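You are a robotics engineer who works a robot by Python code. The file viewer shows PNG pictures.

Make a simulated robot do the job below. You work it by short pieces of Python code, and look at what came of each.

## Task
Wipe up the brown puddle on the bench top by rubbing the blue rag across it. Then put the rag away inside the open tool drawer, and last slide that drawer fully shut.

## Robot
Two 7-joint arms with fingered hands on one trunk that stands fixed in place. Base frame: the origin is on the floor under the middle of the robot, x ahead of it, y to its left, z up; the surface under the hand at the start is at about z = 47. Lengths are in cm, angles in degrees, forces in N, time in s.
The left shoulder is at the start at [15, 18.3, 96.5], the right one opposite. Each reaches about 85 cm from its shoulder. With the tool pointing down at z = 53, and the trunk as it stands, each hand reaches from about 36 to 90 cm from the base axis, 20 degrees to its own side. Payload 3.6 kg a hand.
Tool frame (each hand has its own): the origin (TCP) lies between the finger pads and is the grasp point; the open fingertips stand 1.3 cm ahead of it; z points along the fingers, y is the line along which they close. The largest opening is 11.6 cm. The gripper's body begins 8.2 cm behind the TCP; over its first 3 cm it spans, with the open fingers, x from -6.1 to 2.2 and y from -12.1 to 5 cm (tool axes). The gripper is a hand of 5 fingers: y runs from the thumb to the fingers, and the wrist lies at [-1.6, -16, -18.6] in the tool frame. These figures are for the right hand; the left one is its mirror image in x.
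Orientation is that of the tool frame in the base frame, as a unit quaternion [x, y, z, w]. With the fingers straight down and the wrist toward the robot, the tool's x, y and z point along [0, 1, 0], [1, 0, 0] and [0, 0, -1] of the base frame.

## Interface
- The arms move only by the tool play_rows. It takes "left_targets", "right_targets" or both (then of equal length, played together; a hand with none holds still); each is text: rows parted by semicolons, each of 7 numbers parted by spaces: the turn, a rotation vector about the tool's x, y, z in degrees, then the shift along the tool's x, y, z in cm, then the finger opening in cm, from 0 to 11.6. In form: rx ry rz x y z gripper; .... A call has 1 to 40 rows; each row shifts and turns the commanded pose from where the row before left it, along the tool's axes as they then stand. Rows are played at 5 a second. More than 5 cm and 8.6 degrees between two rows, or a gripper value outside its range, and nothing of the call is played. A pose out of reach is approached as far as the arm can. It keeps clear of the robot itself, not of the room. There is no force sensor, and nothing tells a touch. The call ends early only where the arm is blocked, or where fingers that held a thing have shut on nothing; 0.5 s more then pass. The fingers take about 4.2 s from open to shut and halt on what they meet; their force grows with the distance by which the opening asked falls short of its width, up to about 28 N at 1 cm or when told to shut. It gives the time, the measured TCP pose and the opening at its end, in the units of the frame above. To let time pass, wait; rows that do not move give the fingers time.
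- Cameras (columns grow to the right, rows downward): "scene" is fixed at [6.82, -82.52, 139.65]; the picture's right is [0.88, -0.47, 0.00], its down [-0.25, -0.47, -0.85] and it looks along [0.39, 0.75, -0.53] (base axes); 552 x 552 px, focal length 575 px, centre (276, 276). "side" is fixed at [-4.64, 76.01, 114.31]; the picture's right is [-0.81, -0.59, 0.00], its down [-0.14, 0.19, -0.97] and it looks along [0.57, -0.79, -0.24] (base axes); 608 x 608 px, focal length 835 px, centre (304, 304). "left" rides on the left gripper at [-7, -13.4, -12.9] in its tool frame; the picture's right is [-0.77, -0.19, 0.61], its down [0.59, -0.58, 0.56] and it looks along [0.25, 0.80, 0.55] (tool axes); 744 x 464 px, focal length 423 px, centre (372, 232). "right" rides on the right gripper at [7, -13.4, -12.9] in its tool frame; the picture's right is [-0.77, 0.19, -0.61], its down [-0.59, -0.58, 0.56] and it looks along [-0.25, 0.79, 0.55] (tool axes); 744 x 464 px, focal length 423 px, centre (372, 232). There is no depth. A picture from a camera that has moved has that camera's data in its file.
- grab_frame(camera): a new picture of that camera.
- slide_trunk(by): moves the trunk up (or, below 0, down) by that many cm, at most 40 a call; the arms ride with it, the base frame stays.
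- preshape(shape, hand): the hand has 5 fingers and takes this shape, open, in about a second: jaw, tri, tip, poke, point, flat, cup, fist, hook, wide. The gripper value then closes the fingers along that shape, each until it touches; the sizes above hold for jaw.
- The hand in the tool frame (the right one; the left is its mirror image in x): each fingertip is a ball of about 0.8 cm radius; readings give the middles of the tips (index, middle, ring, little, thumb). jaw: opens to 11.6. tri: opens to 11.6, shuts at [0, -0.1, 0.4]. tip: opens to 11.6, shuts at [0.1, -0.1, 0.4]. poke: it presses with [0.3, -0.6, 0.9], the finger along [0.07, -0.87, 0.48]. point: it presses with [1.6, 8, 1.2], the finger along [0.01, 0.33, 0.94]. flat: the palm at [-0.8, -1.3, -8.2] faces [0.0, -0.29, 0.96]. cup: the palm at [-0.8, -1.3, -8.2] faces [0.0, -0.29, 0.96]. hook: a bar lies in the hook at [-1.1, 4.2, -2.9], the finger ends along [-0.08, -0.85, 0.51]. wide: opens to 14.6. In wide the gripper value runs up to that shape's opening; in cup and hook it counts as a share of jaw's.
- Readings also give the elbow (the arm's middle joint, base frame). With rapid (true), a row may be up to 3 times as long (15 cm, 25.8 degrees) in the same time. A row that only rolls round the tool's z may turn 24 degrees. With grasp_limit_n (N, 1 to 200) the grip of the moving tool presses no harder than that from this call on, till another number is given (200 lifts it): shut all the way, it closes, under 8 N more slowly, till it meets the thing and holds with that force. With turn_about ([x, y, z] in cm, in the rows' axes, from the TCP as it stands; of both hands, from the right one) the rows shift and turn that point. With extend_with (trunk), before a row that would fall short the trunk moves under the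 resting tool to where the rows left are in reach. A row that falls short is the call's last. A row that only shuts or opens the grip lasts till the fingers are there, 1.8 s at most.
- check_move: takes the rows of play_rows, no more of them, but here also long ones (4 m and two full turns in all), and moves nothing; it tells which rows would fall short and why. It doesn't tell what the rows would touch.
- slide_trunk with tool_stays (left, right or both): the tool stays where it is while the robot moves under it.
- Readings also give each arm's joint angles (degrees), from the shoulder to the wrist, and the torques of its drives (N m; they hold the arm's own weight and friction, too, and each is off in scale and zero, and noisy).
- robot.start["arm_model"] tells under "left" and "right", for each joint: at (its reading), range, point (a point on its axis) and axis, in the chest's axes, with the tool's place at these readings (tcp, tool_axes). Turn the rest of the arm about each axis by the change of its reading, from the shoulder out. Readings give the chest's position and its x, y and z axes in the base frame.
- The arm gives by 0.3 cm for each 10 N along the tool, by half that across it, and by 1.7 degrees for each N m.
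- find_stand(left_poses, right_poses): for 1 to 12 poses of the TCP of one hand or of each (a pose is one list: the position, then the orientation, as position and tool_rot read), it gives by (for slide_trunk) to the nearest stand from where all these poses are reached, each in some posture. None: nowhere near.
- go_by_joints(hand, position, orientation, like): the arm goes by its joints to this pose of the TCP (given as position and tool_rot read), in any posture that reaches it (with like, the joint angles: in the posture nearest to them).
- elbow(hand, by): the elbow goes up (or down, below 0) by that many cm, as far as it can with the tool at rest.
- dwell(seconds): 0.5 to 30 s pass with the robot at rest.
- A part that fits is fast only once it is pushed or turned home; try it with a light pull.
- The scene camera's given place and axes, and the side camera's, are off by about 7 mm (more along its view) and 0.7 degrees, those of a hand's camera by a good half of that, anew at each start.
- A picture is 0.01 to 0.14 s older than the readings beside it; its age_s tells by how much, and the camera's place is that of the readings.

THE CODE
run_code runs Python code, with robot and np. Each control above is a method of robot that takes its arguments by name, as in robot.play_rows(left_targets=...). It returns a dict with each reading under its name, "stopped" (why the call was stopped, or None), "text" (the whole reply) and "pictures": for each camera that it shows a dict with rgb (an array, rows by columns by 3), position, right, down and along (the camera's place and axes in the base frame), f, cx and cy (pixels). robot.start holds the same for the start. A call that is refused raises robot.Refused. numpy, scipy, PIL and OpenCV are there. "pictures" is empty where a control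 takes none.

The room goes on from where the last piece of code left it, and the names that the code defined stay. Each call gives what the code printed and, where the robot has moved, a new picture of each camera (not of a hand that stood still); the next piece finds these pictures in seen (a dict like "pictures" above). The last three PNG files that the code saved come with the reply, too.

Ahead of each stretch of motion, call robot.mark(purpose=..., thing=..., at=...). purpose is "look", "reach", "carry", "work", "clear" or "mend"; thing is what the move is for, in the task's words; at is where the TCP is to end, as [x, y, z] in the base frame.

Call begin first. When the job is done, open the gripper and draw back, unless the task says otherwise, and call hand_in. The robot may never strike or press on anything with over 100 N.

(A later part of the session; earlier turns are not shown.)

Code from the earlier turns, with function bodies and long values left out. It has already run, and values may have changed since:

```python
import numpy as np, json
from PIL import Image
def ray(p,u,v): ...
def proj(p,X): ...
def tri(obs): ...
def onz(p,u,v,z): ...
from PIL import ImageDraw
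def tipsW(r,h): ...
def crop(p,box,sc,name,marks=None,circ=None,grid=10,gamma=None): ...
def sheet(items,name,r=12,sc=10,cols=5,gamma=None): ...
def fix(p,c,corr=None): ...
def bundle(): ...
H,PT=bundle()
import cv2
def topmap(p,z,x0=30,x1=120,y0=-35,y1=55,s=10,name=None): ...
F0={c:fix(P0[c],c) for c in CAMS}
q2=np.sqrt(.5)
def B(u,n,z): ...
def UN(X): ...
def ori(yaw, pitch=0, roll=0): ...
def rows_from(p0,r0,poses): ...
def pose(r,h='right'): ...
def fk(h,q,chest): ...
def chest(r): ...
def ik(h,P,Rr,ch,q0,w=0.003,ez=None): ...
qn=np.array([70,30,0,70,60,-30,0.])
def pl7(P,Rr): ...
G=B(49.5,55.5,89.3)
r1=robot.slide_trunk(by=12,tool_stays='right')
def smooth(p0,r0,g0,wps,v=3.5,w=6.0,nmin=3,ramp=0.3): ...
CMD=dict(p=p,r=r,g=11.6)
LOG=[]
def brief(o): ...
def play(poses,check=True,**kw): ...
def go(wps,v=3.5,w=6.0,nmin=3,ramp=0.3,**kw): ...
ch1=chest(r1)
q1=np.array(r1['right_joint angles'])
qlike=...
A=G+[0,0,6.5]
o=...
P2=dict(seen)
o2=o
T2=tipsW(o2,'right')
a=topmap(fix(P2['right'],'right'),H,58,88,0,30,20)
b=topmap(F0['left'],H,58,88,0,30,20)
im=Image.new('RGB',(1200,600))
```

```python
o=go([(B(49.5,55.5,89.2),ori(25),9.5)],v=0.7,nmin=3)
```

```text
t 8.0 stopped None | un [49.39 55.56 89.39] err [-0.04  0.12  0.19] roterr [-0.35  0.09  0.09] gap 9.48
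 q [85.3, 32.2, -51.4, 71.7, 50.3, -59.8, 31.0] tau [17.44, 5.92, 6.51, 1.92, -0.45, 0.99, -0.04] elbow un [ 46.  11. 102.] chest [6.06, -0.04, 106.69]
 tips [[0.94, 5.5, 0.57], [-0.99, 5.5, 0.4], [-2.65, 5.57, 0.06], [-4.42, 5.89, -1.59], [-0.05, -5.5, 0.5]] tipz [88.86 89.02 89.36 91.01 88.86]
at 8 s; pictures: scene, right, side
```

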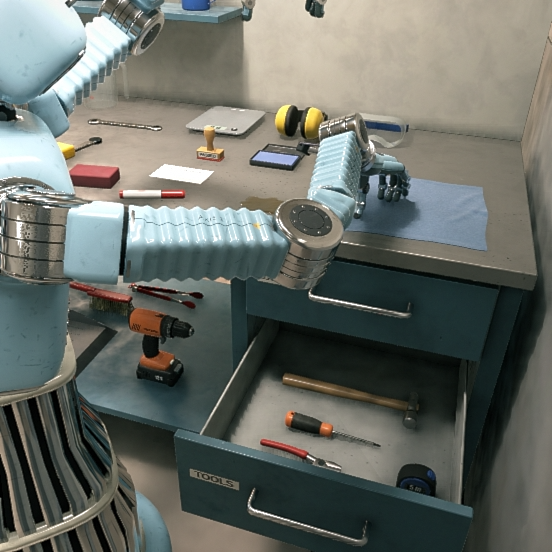

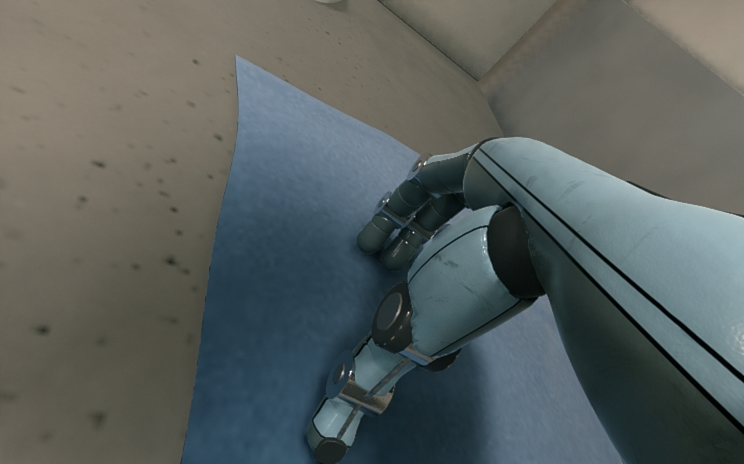

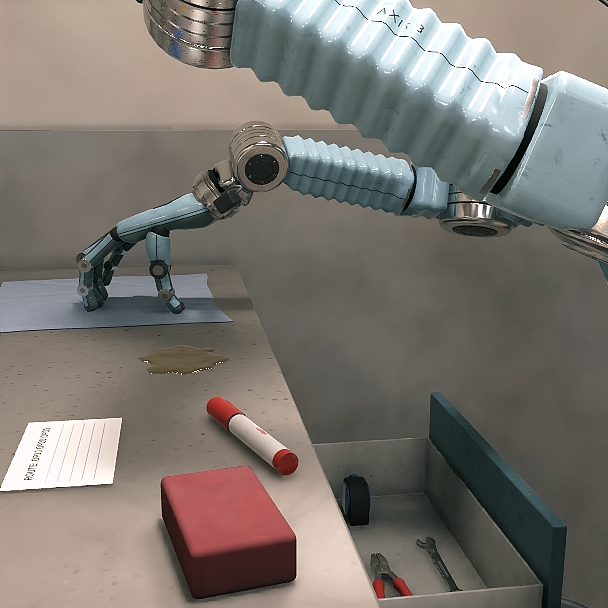

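```python
gs=list(np.linspace(9.5,0,19)[1:])+[0,0]
o=play([(B(49.5,55.5,89.1),ori(25),float(g)) for g in gs])
lf=robot.grab_frame(camera='left')['pictures']['left']
Image.fromarray(lf['rgb']).save('a.png')
```

```text
t 14.9 stopped None | un [49.37 55.56 89.25] err [-0.05  0.14  0.15] roterr [-0.25  0.03  0.09] gap 0.69
 q [85.3, 32.1, -51.4, 71.5, 50.5, -59.8, 30.9] tau [18.09, 5.44, 6.37, 1.68, -0.4, 0.95, -0.09] elbow un [ 46.  11. 102.] chest [6.06, -0.04, 106.69]
 tips [[0.82, 1.3, 0.4], [-1.06, 1.23, 0.48], [-2.75, 0.93, -0.03], [-4.34, 1.15, -1.58], [-0.07, -0.26, 0.02]] tipz [88.86 88.77 89.28 90.83 89.23]
at 15 s; pictures: scene, right, side, a.png
```

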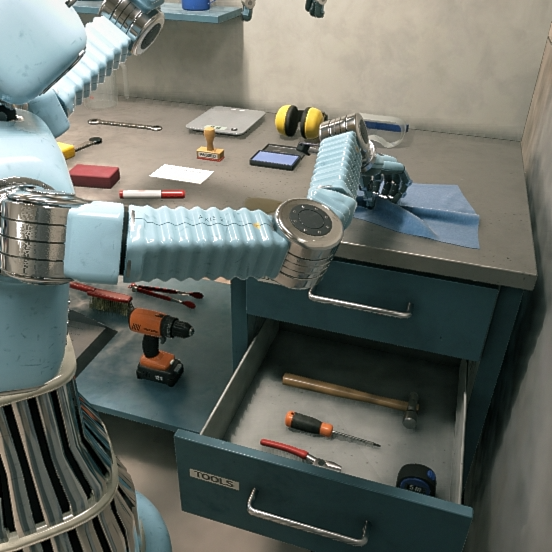

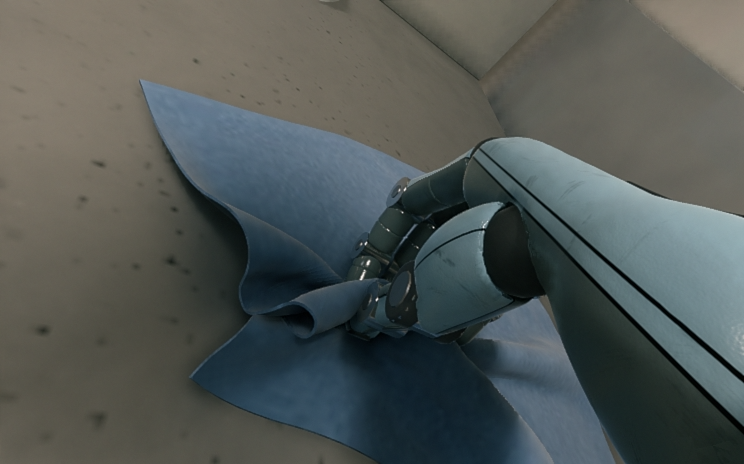

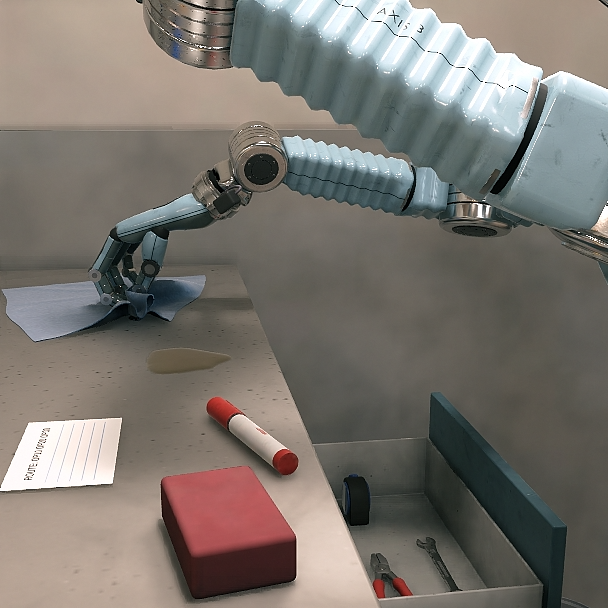

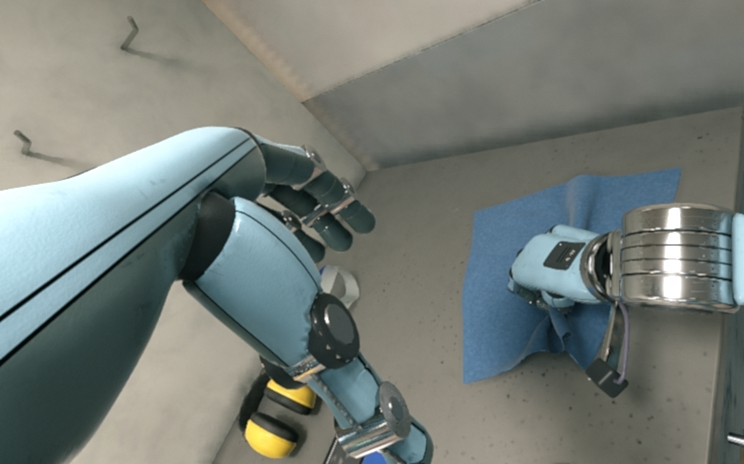

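```python
def bmap(p,z=None,u0=0,u1=80,n0=30,n1=85,s=12,name=None,gamma=None):
    z=H if z is None else z
    us=np.arange(u0,u1,1/s);ns=np.arange(n1,n0,-1/s)
    N,U=np.meshgrid(ns,us,indexing='ij');W=np.stack([q2*(U+N),q2*(N-U),np.full_like(U,z)],-1)
    uv=proj(p,W).astype(np.float32)-0.5
    rgb=p['rgb']
    if gamma: rgb=(255*(rgb/255.)**gamma).astype(np.uint8)
    im=cv2.remap(rgb,uv[...,0],uv[...,1],cv2.INTER_CUBIC)
    im[((W-p['position'])@np.array(p['along']))<=0]=0
    im=Image.fromarray(im);d=ImageDraw.Draw(im)
    for a in range(int(np.ceil(u0/10))*10,u1+1,10):
        for b in range(int(np.ceil(n0/10))*10,n1+1,10):
            x,y=(a-u0)*s,(n1-b)*s;d.line([(x-4,y),(x+4,y)],fill=(255,255,0));d.line([(x,y-4),(x,y+4)],fill=(255,255,0));d.text((x+3,y+2),f'{a},{b}',fill=(255,255,0))
    if name: im.save(name)
    return im
P3=dict(seen)
bmap(fix(P3['side'],'side'),name='a.png');bmap(fix(lf,'left'),name='b.png')
a=crop(P2['side'],(120,330,250,390),8,None);b=crop(P3['side'],(120,330,250,390),8,None)
c=crop(P2['scene'],(225,185,290,215),8,None);d=crop(P3['scene'],(225,185,290,215),8,None)
im=Image.new('RGB',(1040,1200));im.paste(a,(0,0));im.paste(b,(0,480));im.paste(c,(0,960));im.paste(d,(520,960));im.save('c.png')
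```

```text
at 15 s; pictures: a.png, b.png, c.png
```

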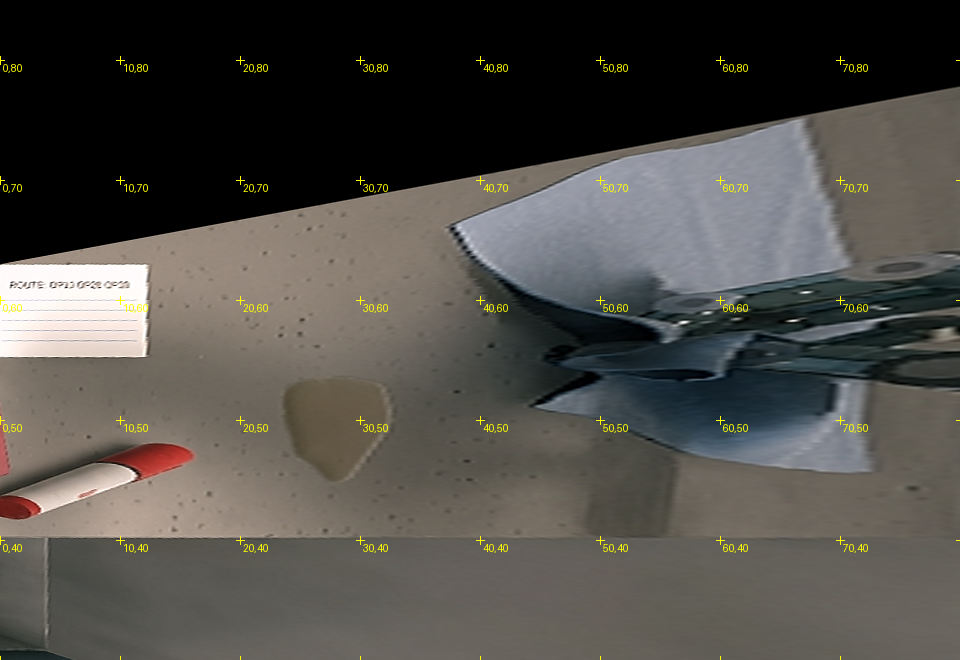

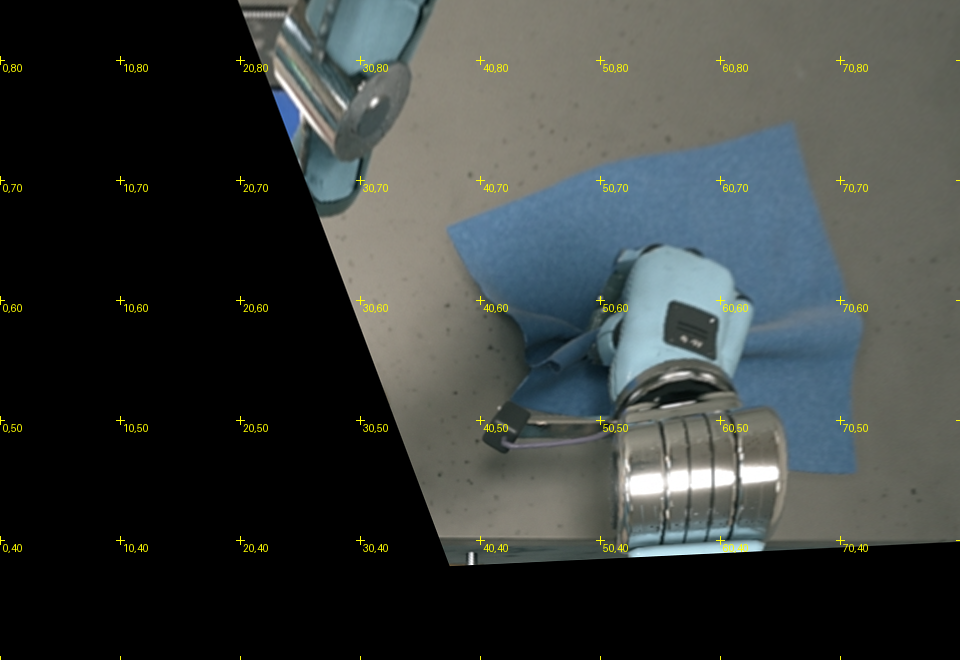

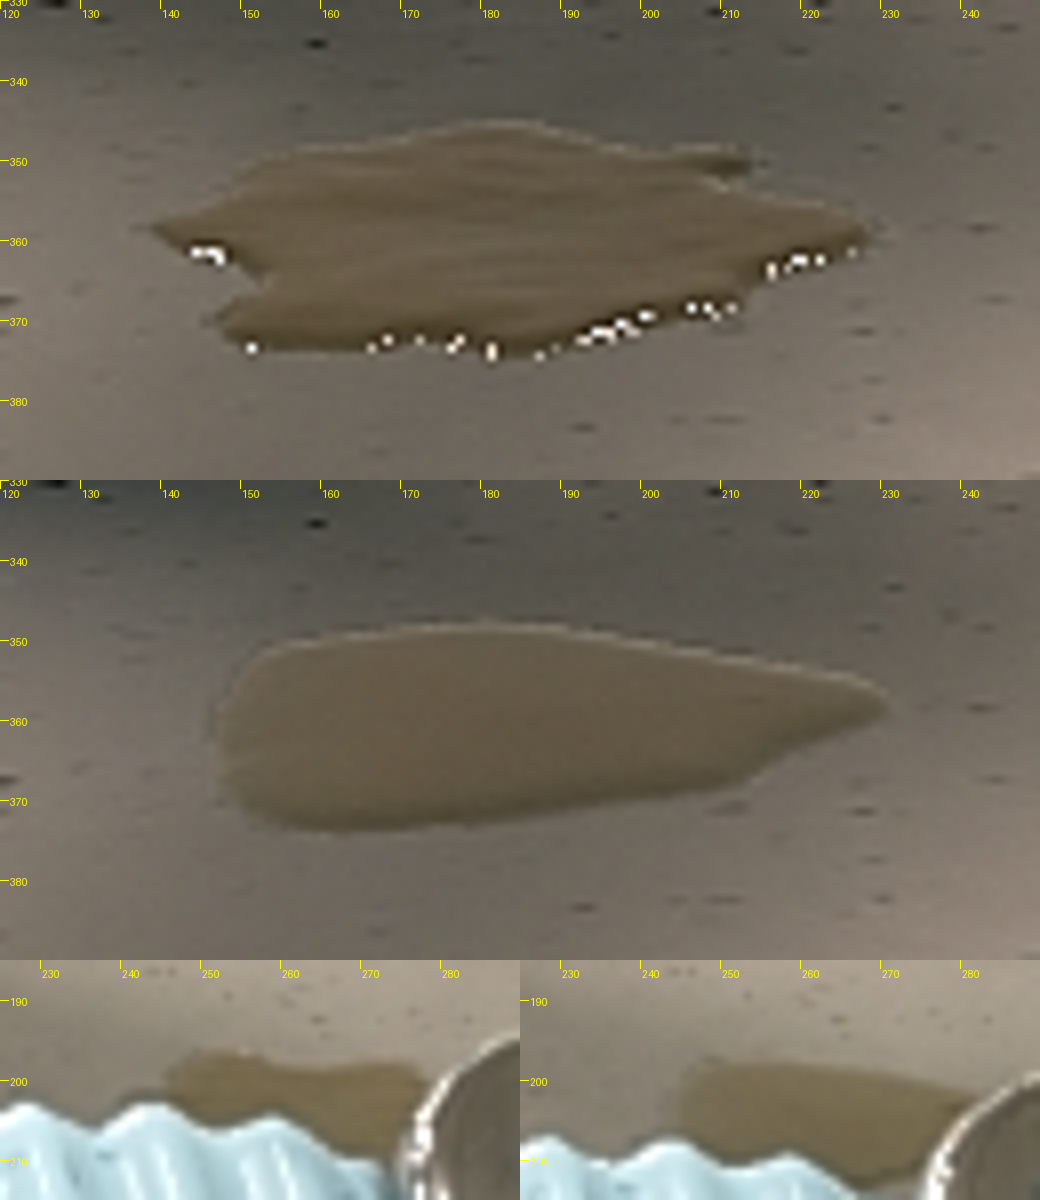

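```python
ZW=89.0
robot.mark(purpose='work',thing='brown puddle',at=[float(x) for x in B(24,47,ZW)])
o=go([(B(37,48,ZW),ori(18),0),(B(30,46.8,ZW),ori(16),0),(B(24,47,ZW),ori(15),0)],v=2.2,ramp=0.2)
bmap(fix(seen['side'],'side'),name='a.png');bmap(fix(seen['scene'],'scene'),name='b.png')
```

```text
t 18.4 stopped None | un [24.1  47.08 89.13] err [ 0.13 -0.01  0.13] roterr [-0.32 -0.04  0.37] gap 0.68
 q [86.2, 17.9, -60.3, 112.4, 30.1, -103.0, 79.3] tau [13.11, 1.26, 5.49, 1.31, -0.07, 0.53, -0.12] elbow un [ 40.  17. 100.] chest [6.05, -0.05, 106.72]
 tips [[0.82, 1.3, 0.4], [-1.06, 1.23, 0.48], [-2.75, 0.93, -0.03], [-4.34, 1.15, -1.58], [-0.07, -0.26, 0.02]] tipz [88.74 88.66 89.17 90.72 89.11]
at 18 s; pictures: scene, right, side, a.png, b.png
```

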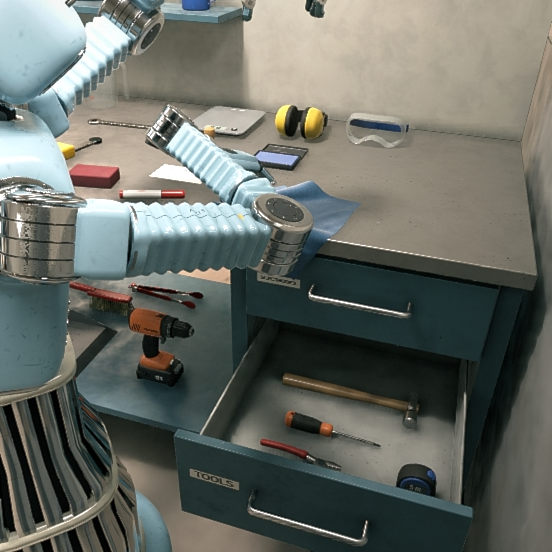

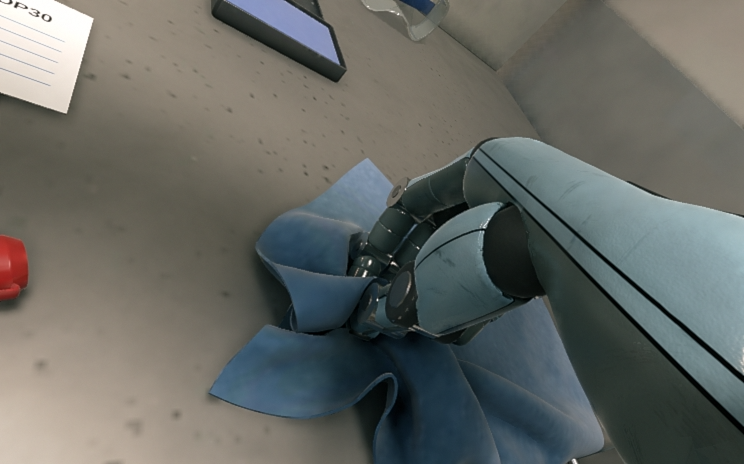

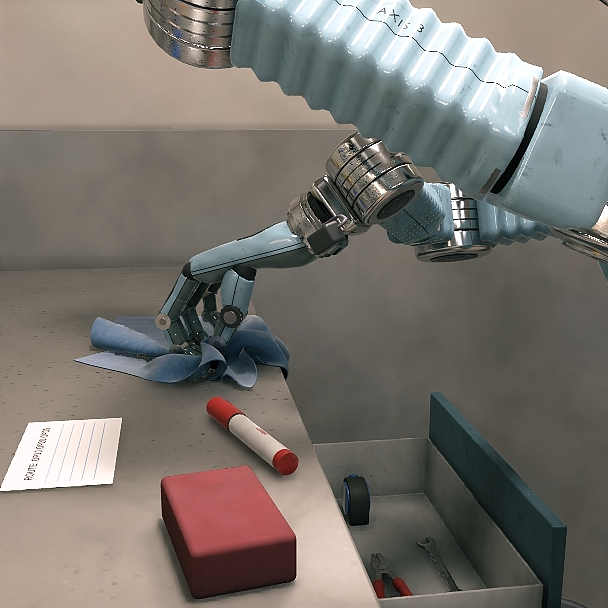

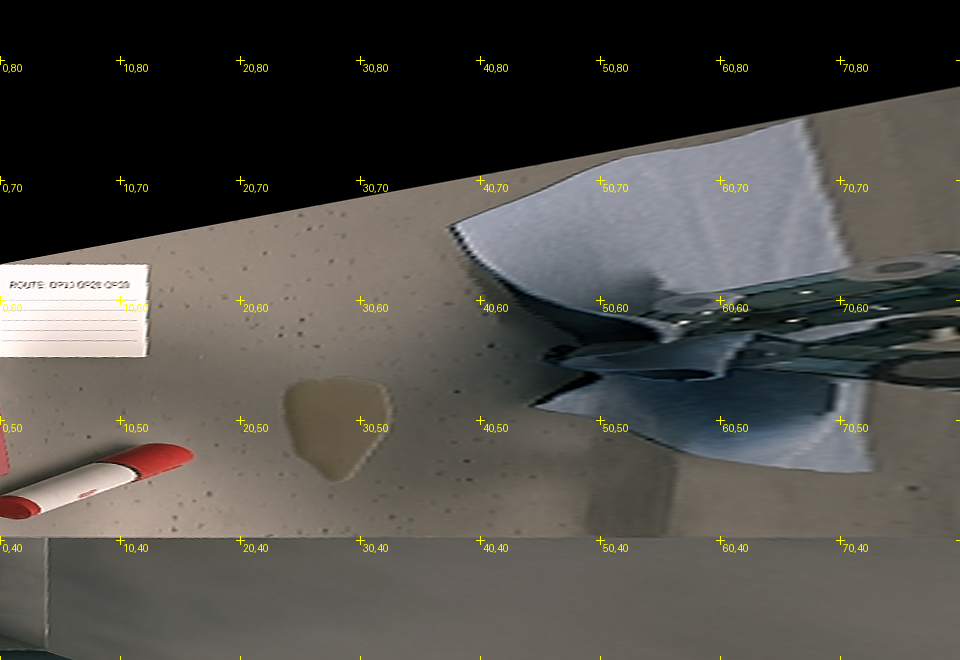

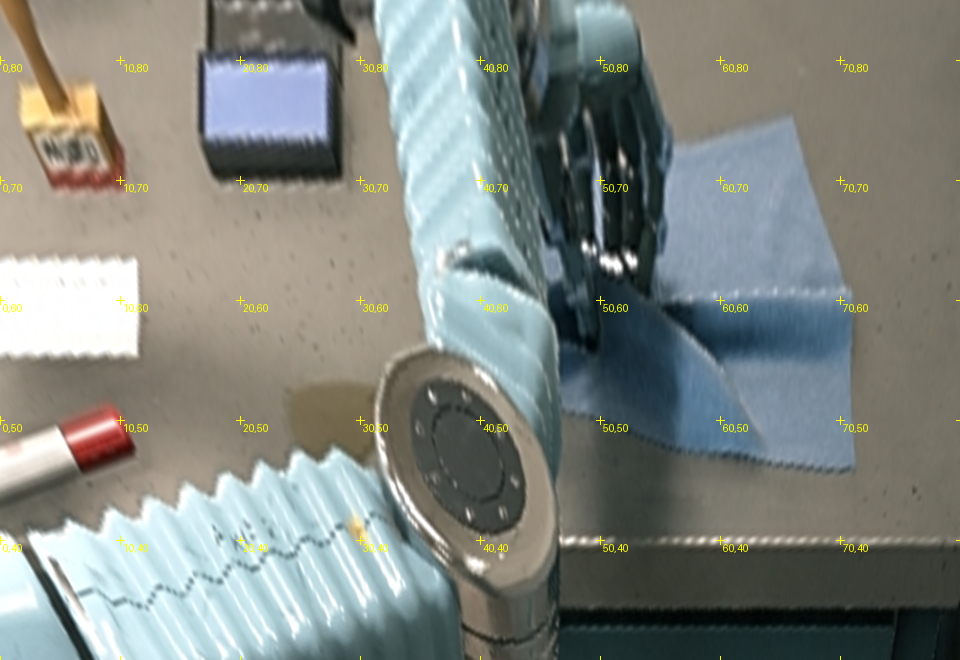

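```python
P4=dict(seen)
ZW=88.88
robot.mark(purpose='work',thing='brown puddle',at=[float(x) for x in B(44,49.5,ZW)])
pth=[(22.5,48.3),(24,49.5),(33,49.5),(34.5,51),(33,52.5),(24,52.5),(22,49),(24,45.3),(32.5,45.3),(34.5,46.8),(33,48.3),(24,48.3),(22.5,49.7),(24,51),(34,51),(44,49.5)]
wps=[(B(u,n,ZW),ori(15 if u<40 else 18),0) for u,n in pth]
ps=smooth(CMD['p'],CMD['r'],0,wps,v=2.4,ramp=0.06);print(len(ps))
o=play(ps)
```

```text
36
t 26.1 stopped None | un [43.69 49.48 89.19] err [-0.23  0.21  0.31] roterr [-0.28  0.2  -0.07] gap 0.54
 q [80.4, 37.8, -52.6, 97.8, 39.8, -74.8, 53.8] tau [13.73, 5.96, 5.74, 0.19, -0.83, -0.05, -0.16] elbow un [ 48.   8. 101.] chest [6.13, 0.12, 106.78]
 tips [[0.9, 1.15, 0.39], [-1.06, 1.23, 0.48], [-2.69, 0.75, 0.0], [-4.41, 0.98, -1.66], [0.07, -0.19, 0.07]] tipz [88.81 88.71 89.18 90.84 89.12]
at 26 s; pictures: scene, right, side
```

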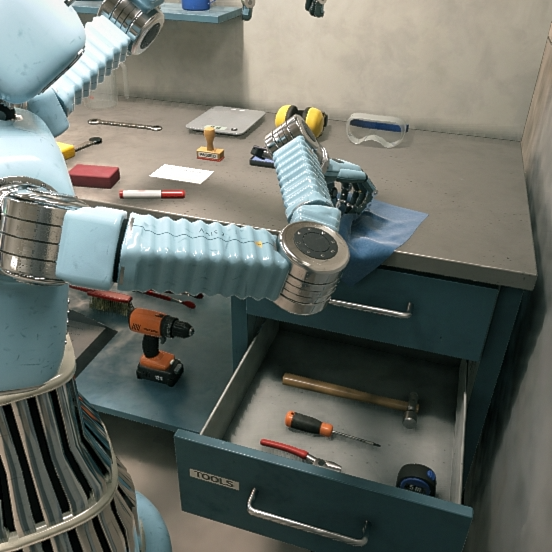

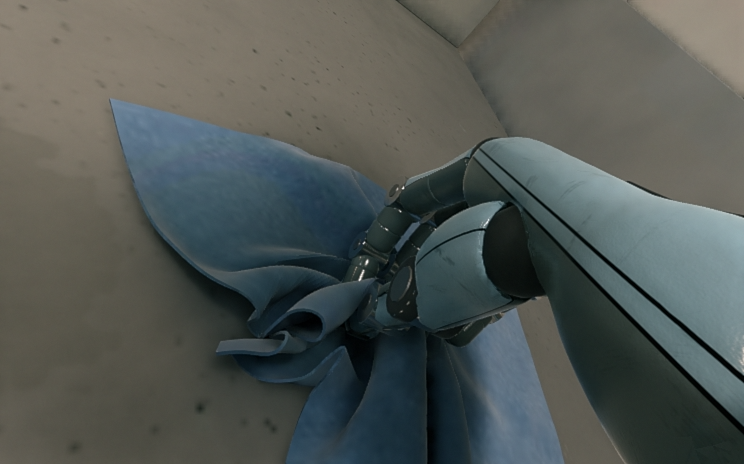

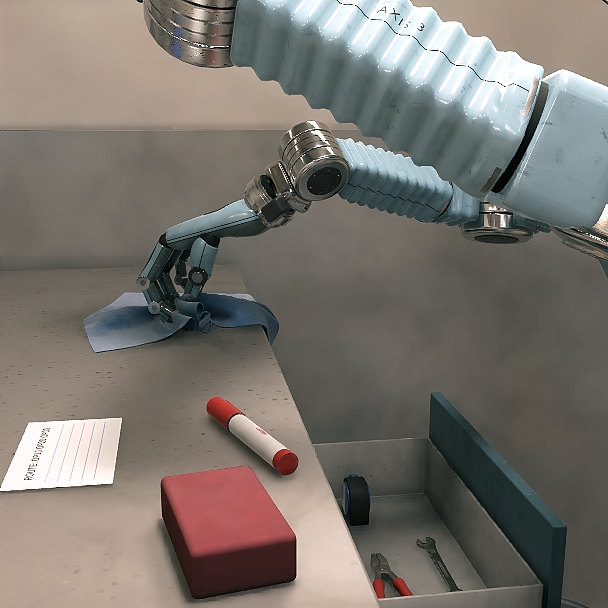

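```python
P5=dict(seen)
def avg(cam,n=6):
    ps=[robot.grab_frame(camera=cam)['pictures'][cam] for i in range(n)]
    q=dict(ps[-1]);q['rgbf']=np.mean([x['rgb'].astype(float) for x in ps],0);q['rgb']=q['rgbf'].round().astype(np.uint8);return fix(q,cam)
A5={c:avg(c) for c in ('side','scene','right')}
def stretch(im,k=3):
    a=np.array(im).astype(float);m=np.median(a[a.sum(2)>0].reshape(-1,3),0)
    return Image.fromarray(np.clip((a-m)*k+128,0,255).astype(np.uint8))
def chroma(im):
    a=cv2.GaussianBlur(np.array(im).astype(np.float32),(0,0),3)+1;c=(a[...,0]-a[...,2])/(a.sum(2));m=np.median(c[a.sum(2)>30])
    return Image.fromarray(np.clip((c-m)*4000+128,0,255).astype(np.uint8)).convert('RGB')
def spot(A,name):
    im=Image.new('RGB',(3*490,3*420))
    for i,c in enumerate(A):
        m=bmap(A[c],u0=12,u1=47,n0=36,n1=66,s=14);im.paste(m,(i*490,0));im.paste(stretch(m),(i*490,420));im.paste(chroma(m),(i*490,840))
    im.save(name)
spot(A5,'a.png')
stretch(crop(A5['right'],(0,0,372,464),2.5,None,grid=50),4).save('b.png')
crop(A5['side'],(70,300,300,420),5,'c.png')
```

```text
at 26 s; pictures: a.png, b.png, c.png
```

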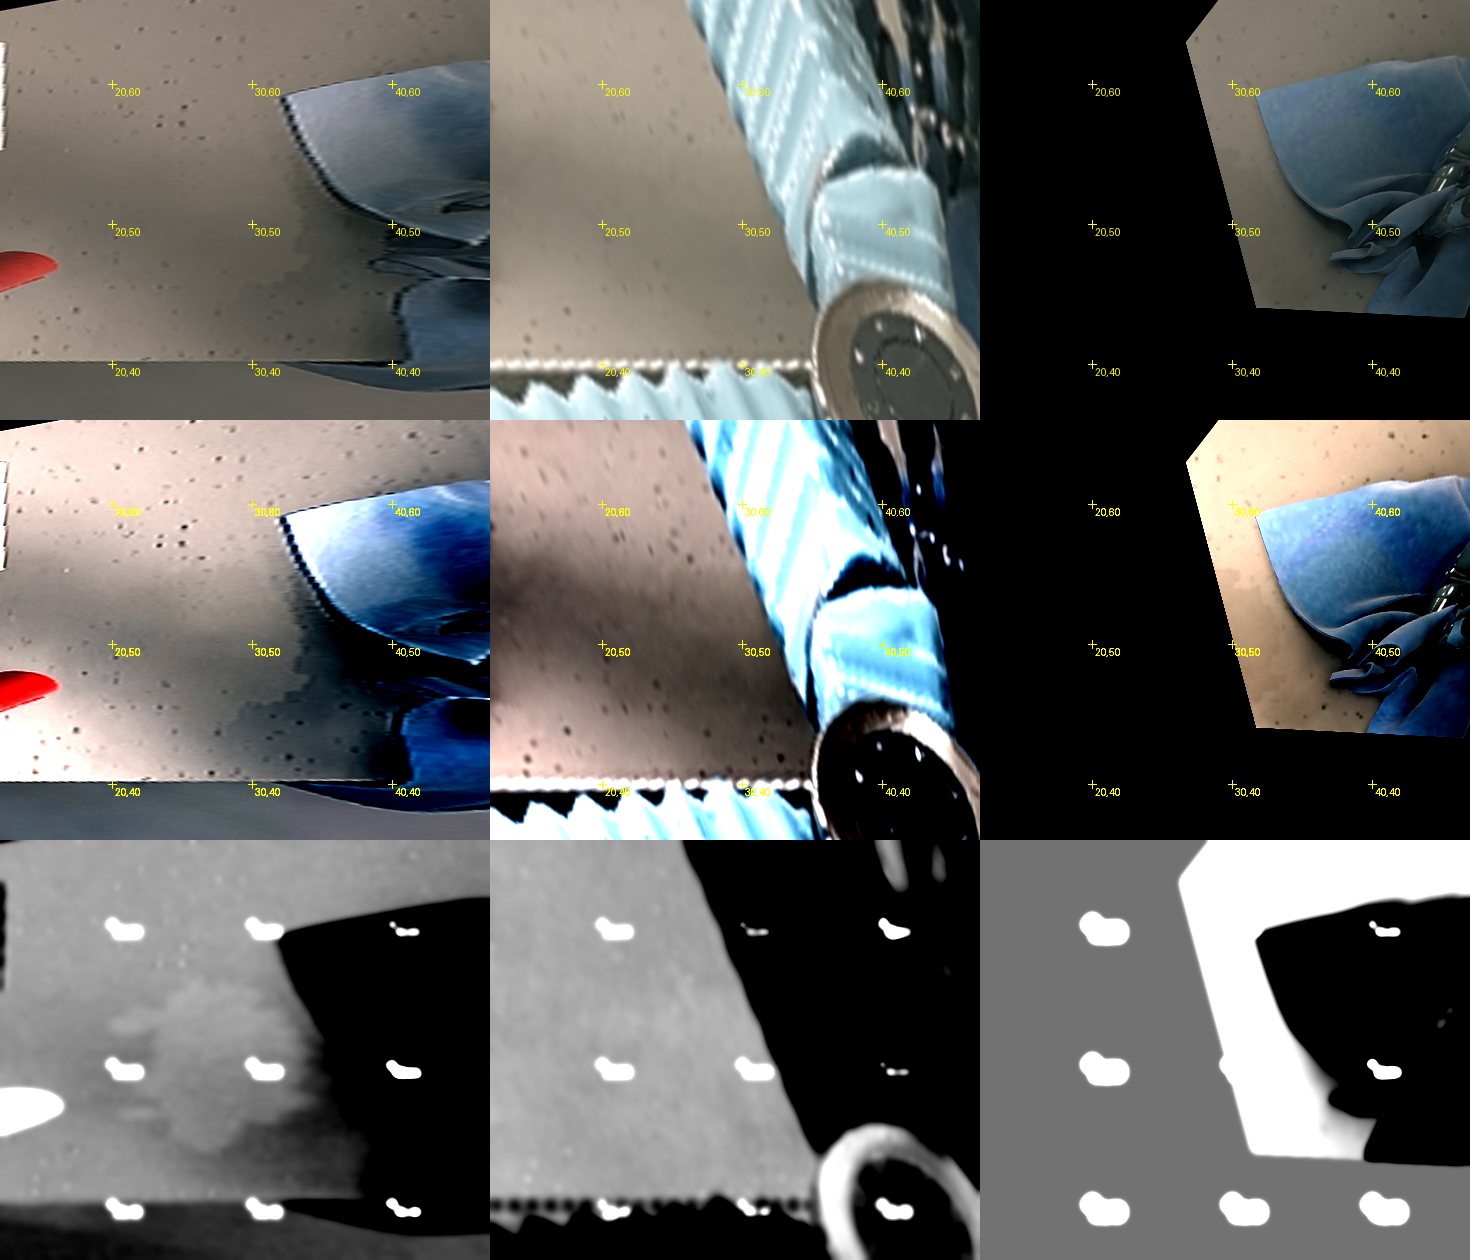

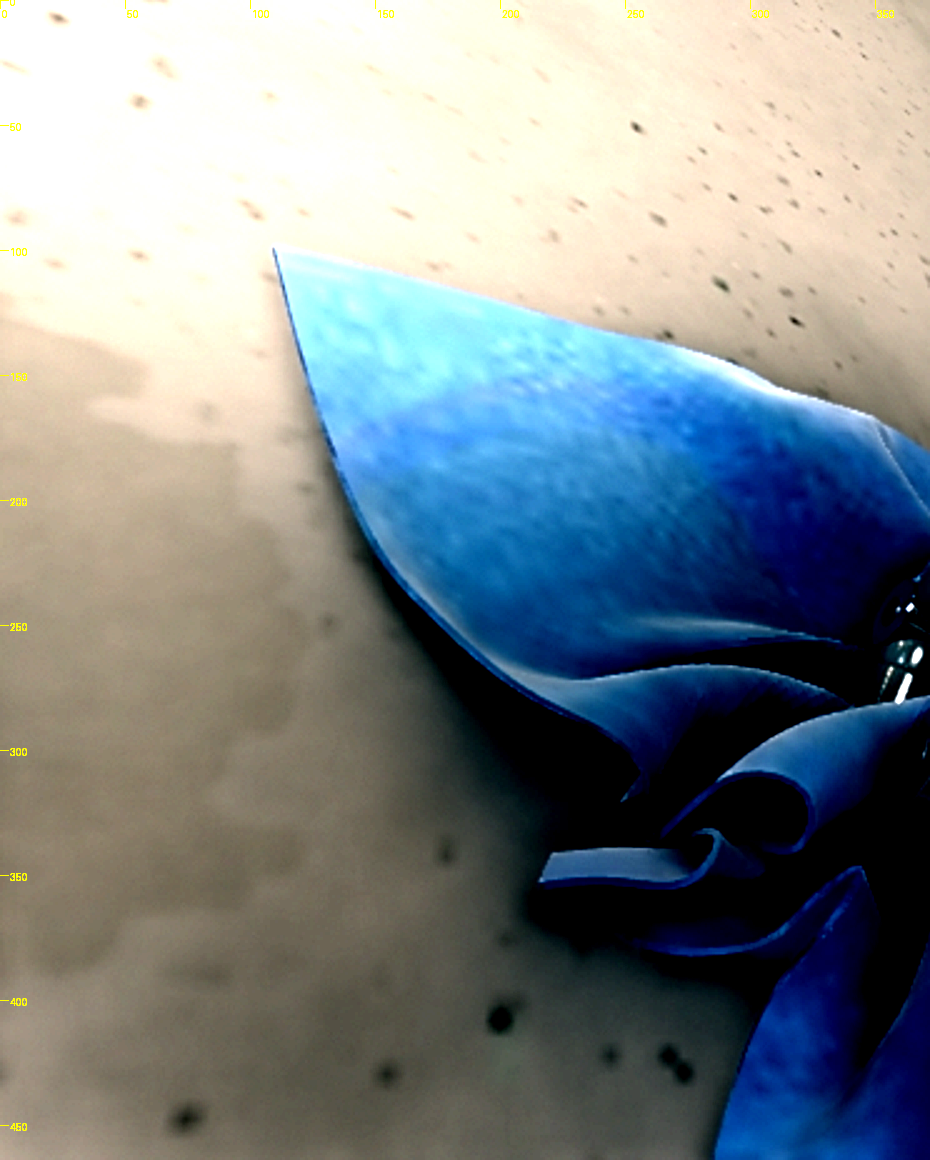

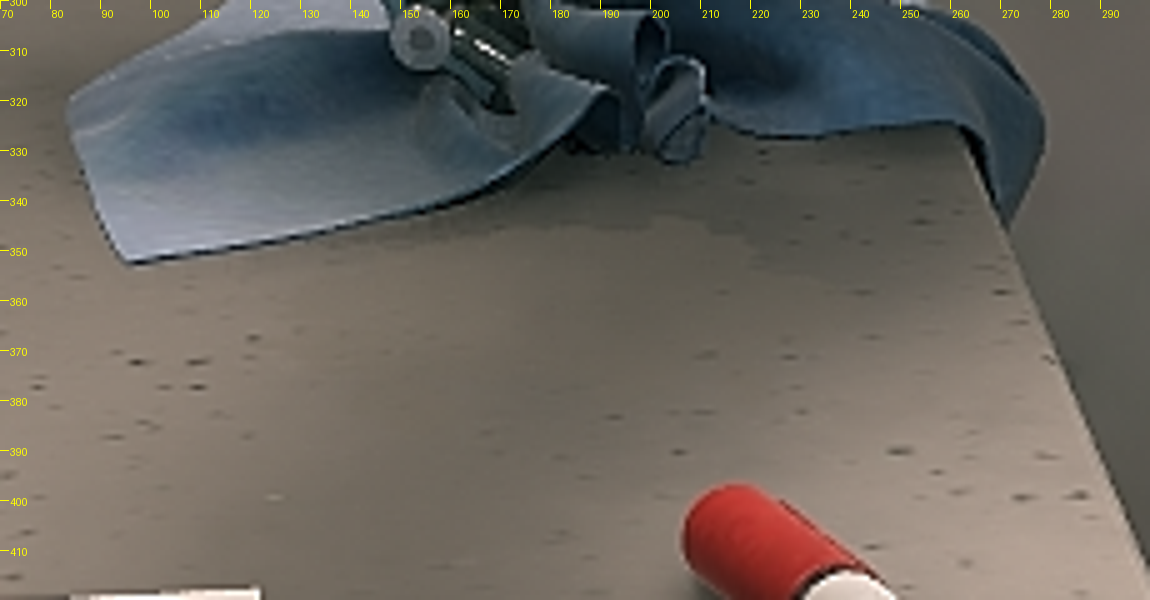

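```python
ZW=88.82
robot.mark(purpose='work',thing='brown puddle',at=[float(x) for x in B(44,49.5,ZW)])
pth=[(33,53.8),(23,53.8),(21,52.6),(23,51.4),(33,51.4),(34.5,50.2),(33,49),(23,49),(21.5,47.8),(23,46.6),(33,46.6),(34,45.4),(32,44.3),(24,44.3),(22,47),(24.5,50),(34,50),(44,49.5)]
wps=[(B(u,n,ZW),ori(15 if u<40 else 18),0) for u,n in pth]
ps=smooth(CMD['p'],CMD['r'],0,wps,v=2.85,ramp=0.06);print(len(ps))
o=play(ps)
A6={c:avg(c) for c in ('side','scene','right')}
spot(A6,'a.png')
stretch(crop(A6['right'],(0,0,372,464),2.5,None,grid=50),4).save('b.png')
```

```text
39
t 34.7 stopped None | un [43.81 49.67 89.22] err [-0.01  0.25  0.4 ] roterr [-0.24  0.45 -0.14] gap 0.54
 q [82.3, 39.0, -54.9, 97.1, 41.6, -73.1, 54.8] tau [13.43, 6.07, 6.12, 0.0, -0.85, 0.1, -0.2] elbow un [ 48.   8. 102.] chest [6.12, -0.04, 106.68]
 tips [[0.9, 1.15, 0.39], [-1.06, 1.23, 0.48], [-2.69, 0.75, 0.0], [-4.41, 0.98, -1.66], [0.07, -0.19, 0.07]] tipz [88.84 88.74 89.2  90.85 89.15]
at 35 s; pictures: scene, side, a.png, b.png
```

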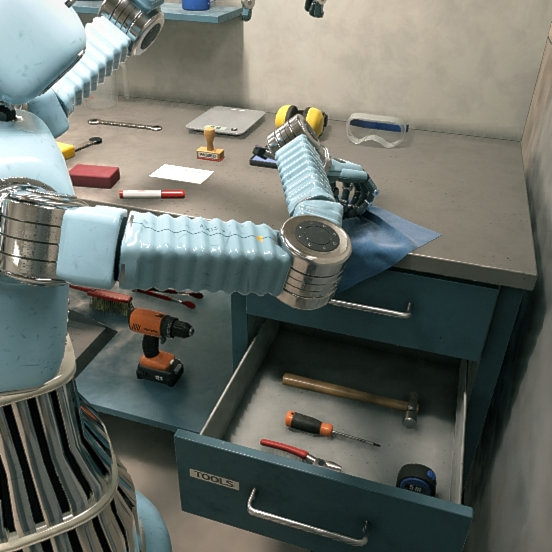

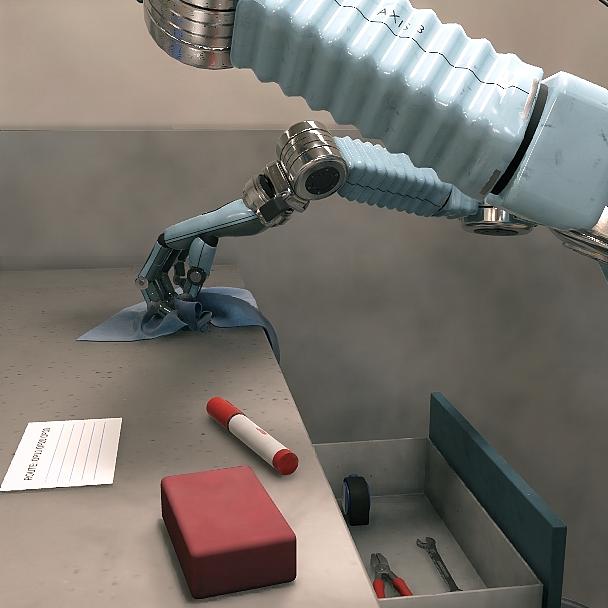

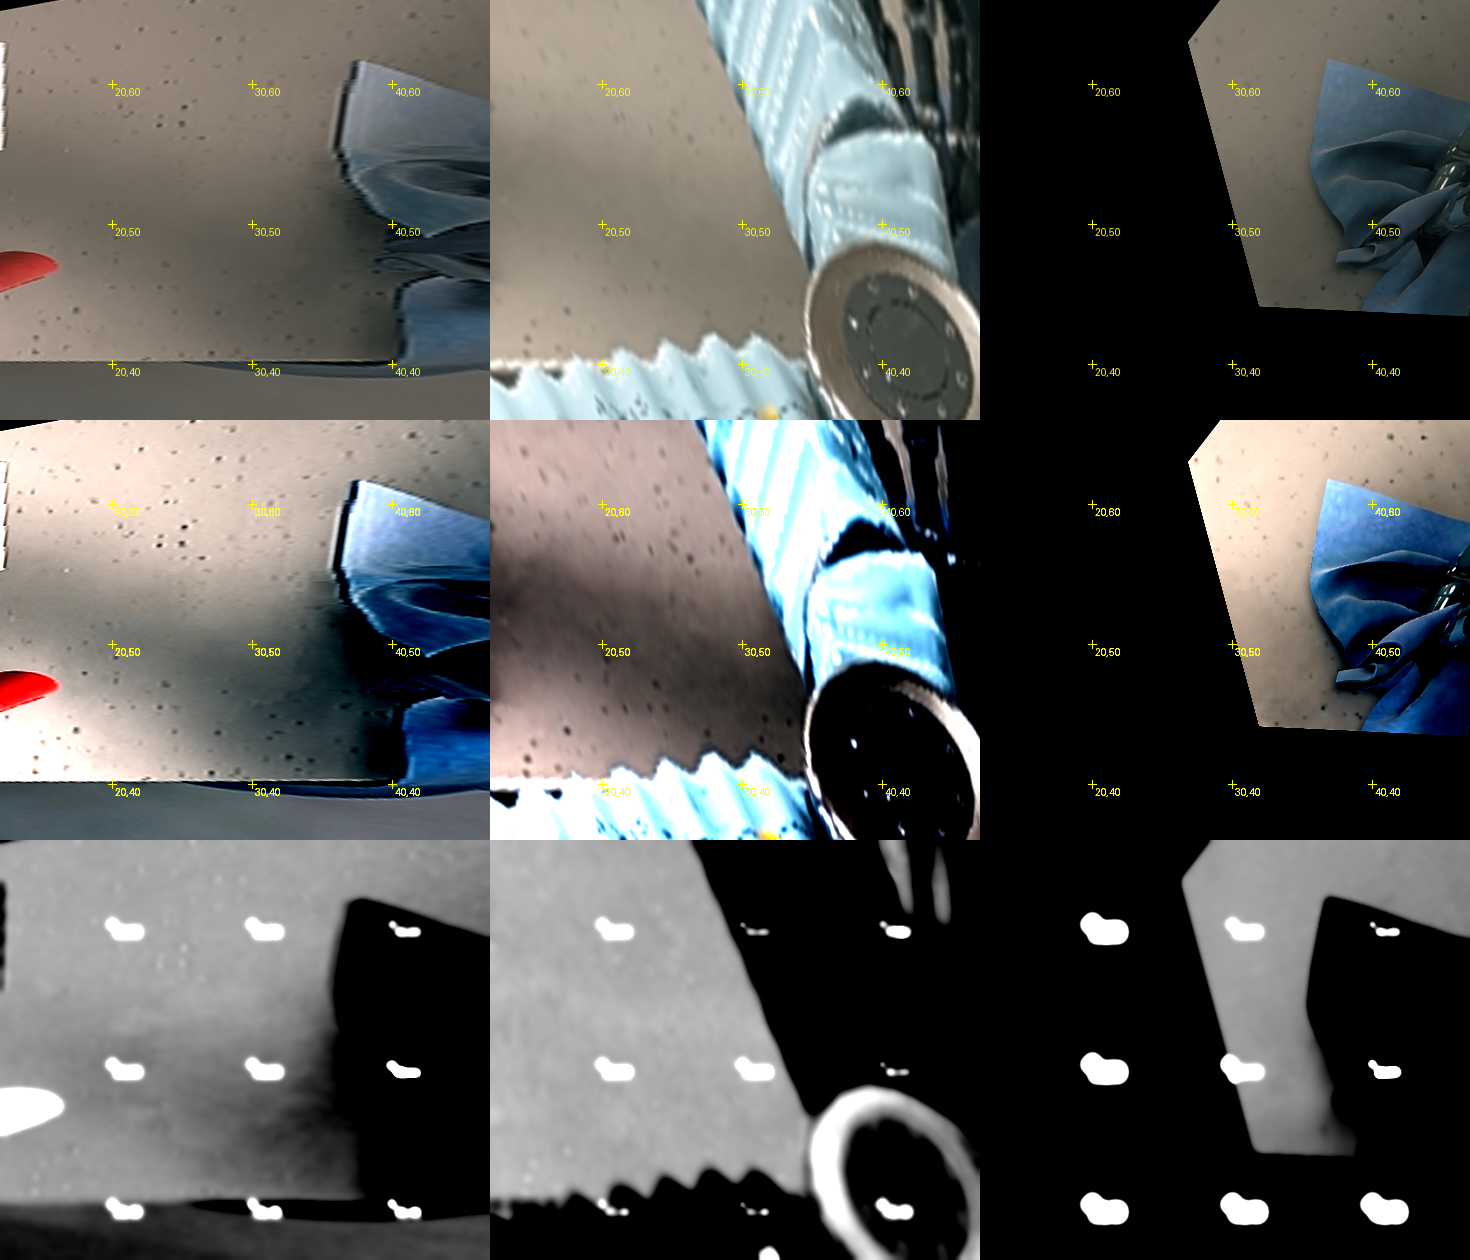

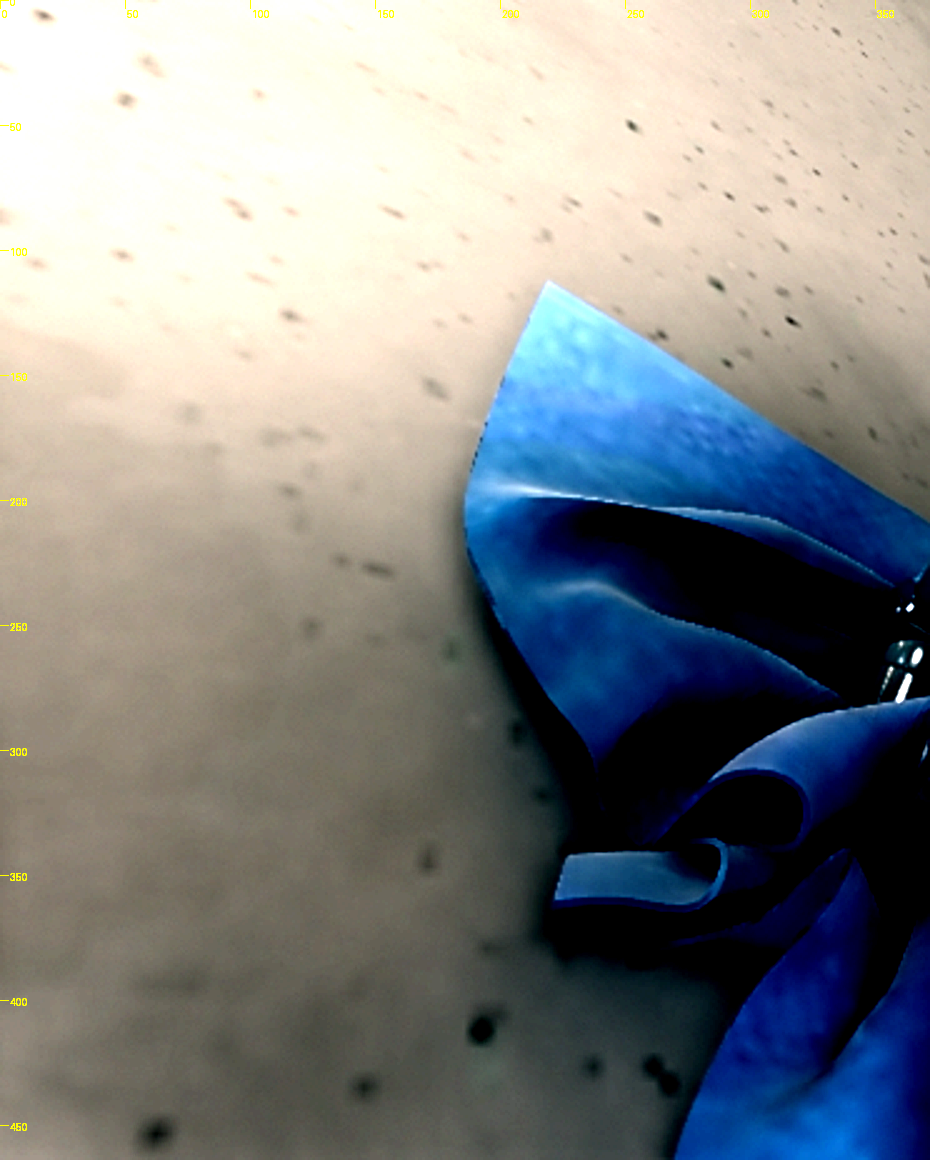

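```python
robot.mark(purpose='carry',thing='blue rag',at=[float(x) for x in B(44,25,57)])
o=go([(B(44.5,48,97),ori(20),0),(B(47,38,107),ori(27),0),(B(50,26,102),ori(33),0),(B(51,23.5,84),ori(38),0)],v=3.2,ramp=0.22)
```

```text
t 40.1 stopped None | un [51.   23.43 84.02] err [-0.05 -0.05  0.02] roterr [ 0.51  0.01 -0.05] gap 0.57
 q [33.6, 82.5, -23.7, 122.5, 75.8, -43.6, 10.0] tau [10.06, 10.27, 8.24, 0.45, 0.0, 1.64, -0.07] elbow un [ 48. -21. 103.] chest [6.2, 0.05, 106.56]
 tips [[0.77, 1.08, 0.46], [-1.06, 1.23, 0.48], [-2.69, 0.75, 0.0], [-4.41, 0.98, -1.66], [0.07, -0.19, 0.07]] tipz [83.55 83.53 84.01 85.67 83.95]
at 40 s; pictures: scene, right, side
```

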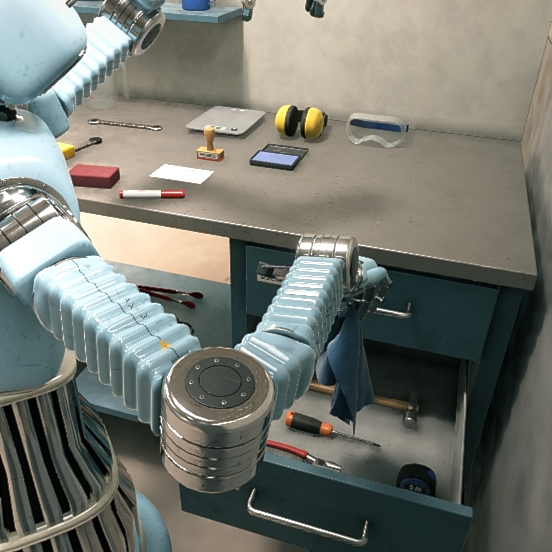

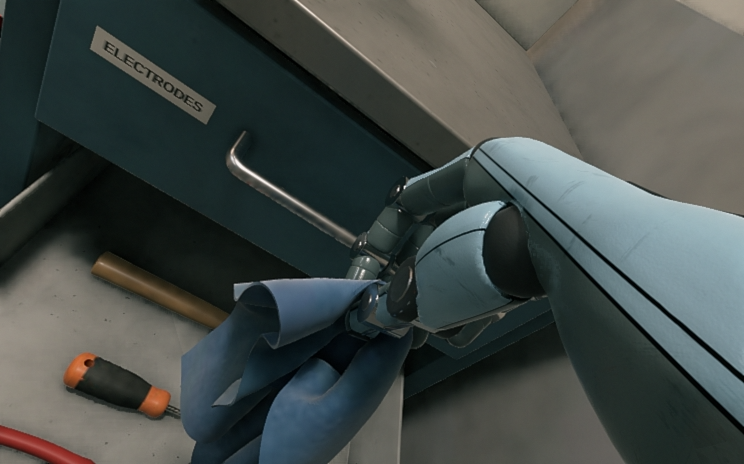

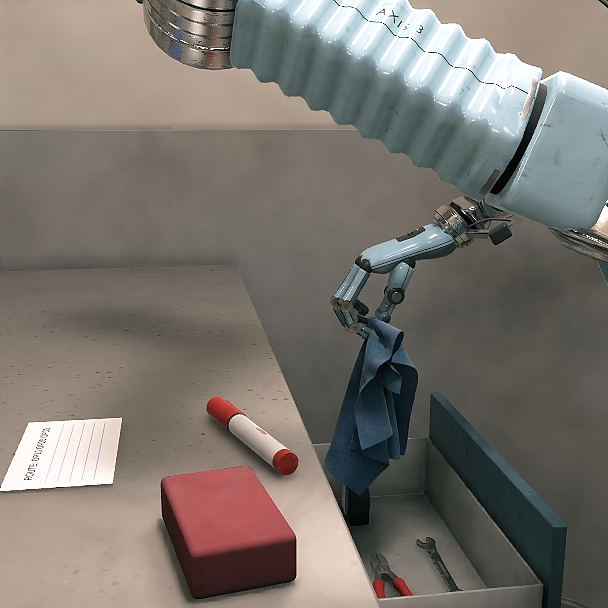

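```python
P7=dict(seen)
A7={c:avg(c) for c in ('side','scene')}
a=bmap(A7['scene'],u0=0,u1=80,n0=35,n1=75,s=12);b=bmap(A7['side'],u0=0,u1=80,n0=35,n1=75,s=12)
im=Image.new('RGB',(960,960));im.paste(stretch(a,2),(0,0));im.paste(stretch(b,2),(0,480));im.save('a.png')
robot.mark(purpose='carry',thing='blue rag',at=[float(x) for x in B(43,25.5,55.5)])
o=go([(B(51,24,72),ori(40),0),(B(47.5,25,62),ori(42),0),(B(43,25.5,55.5),ori(43),0)],v=2.6,ramp=0.25)
```

```text
t 47.1 stopped None | un [42.86 25.64 55.55] err [0.   0.19 0.05] roterr [-0.2  -0.16 -0.12] gap 0.57
 q [20.6, 48.6, -42.1, 98.5, 45.1, -24.9, -4.0] tau [8.28, 6.45, 5.96, 5.43, 0.11, 1.48, -0.01] elbow un [ 40. -17.  85.] chest [6.19, 0.07, 106.56]
 tips [[0.77, 1.08, 0.46], [-1.06, 1.23, 0.48], [-2.69, 0.75, 0.0], [-4.41, 0.98, -1.66], [0.07, -0.19, 0.07]] tipz [55.09 55.08 55.56 57.23 55.48]
at 47 s; pictures: scene, right, side, a.png
```

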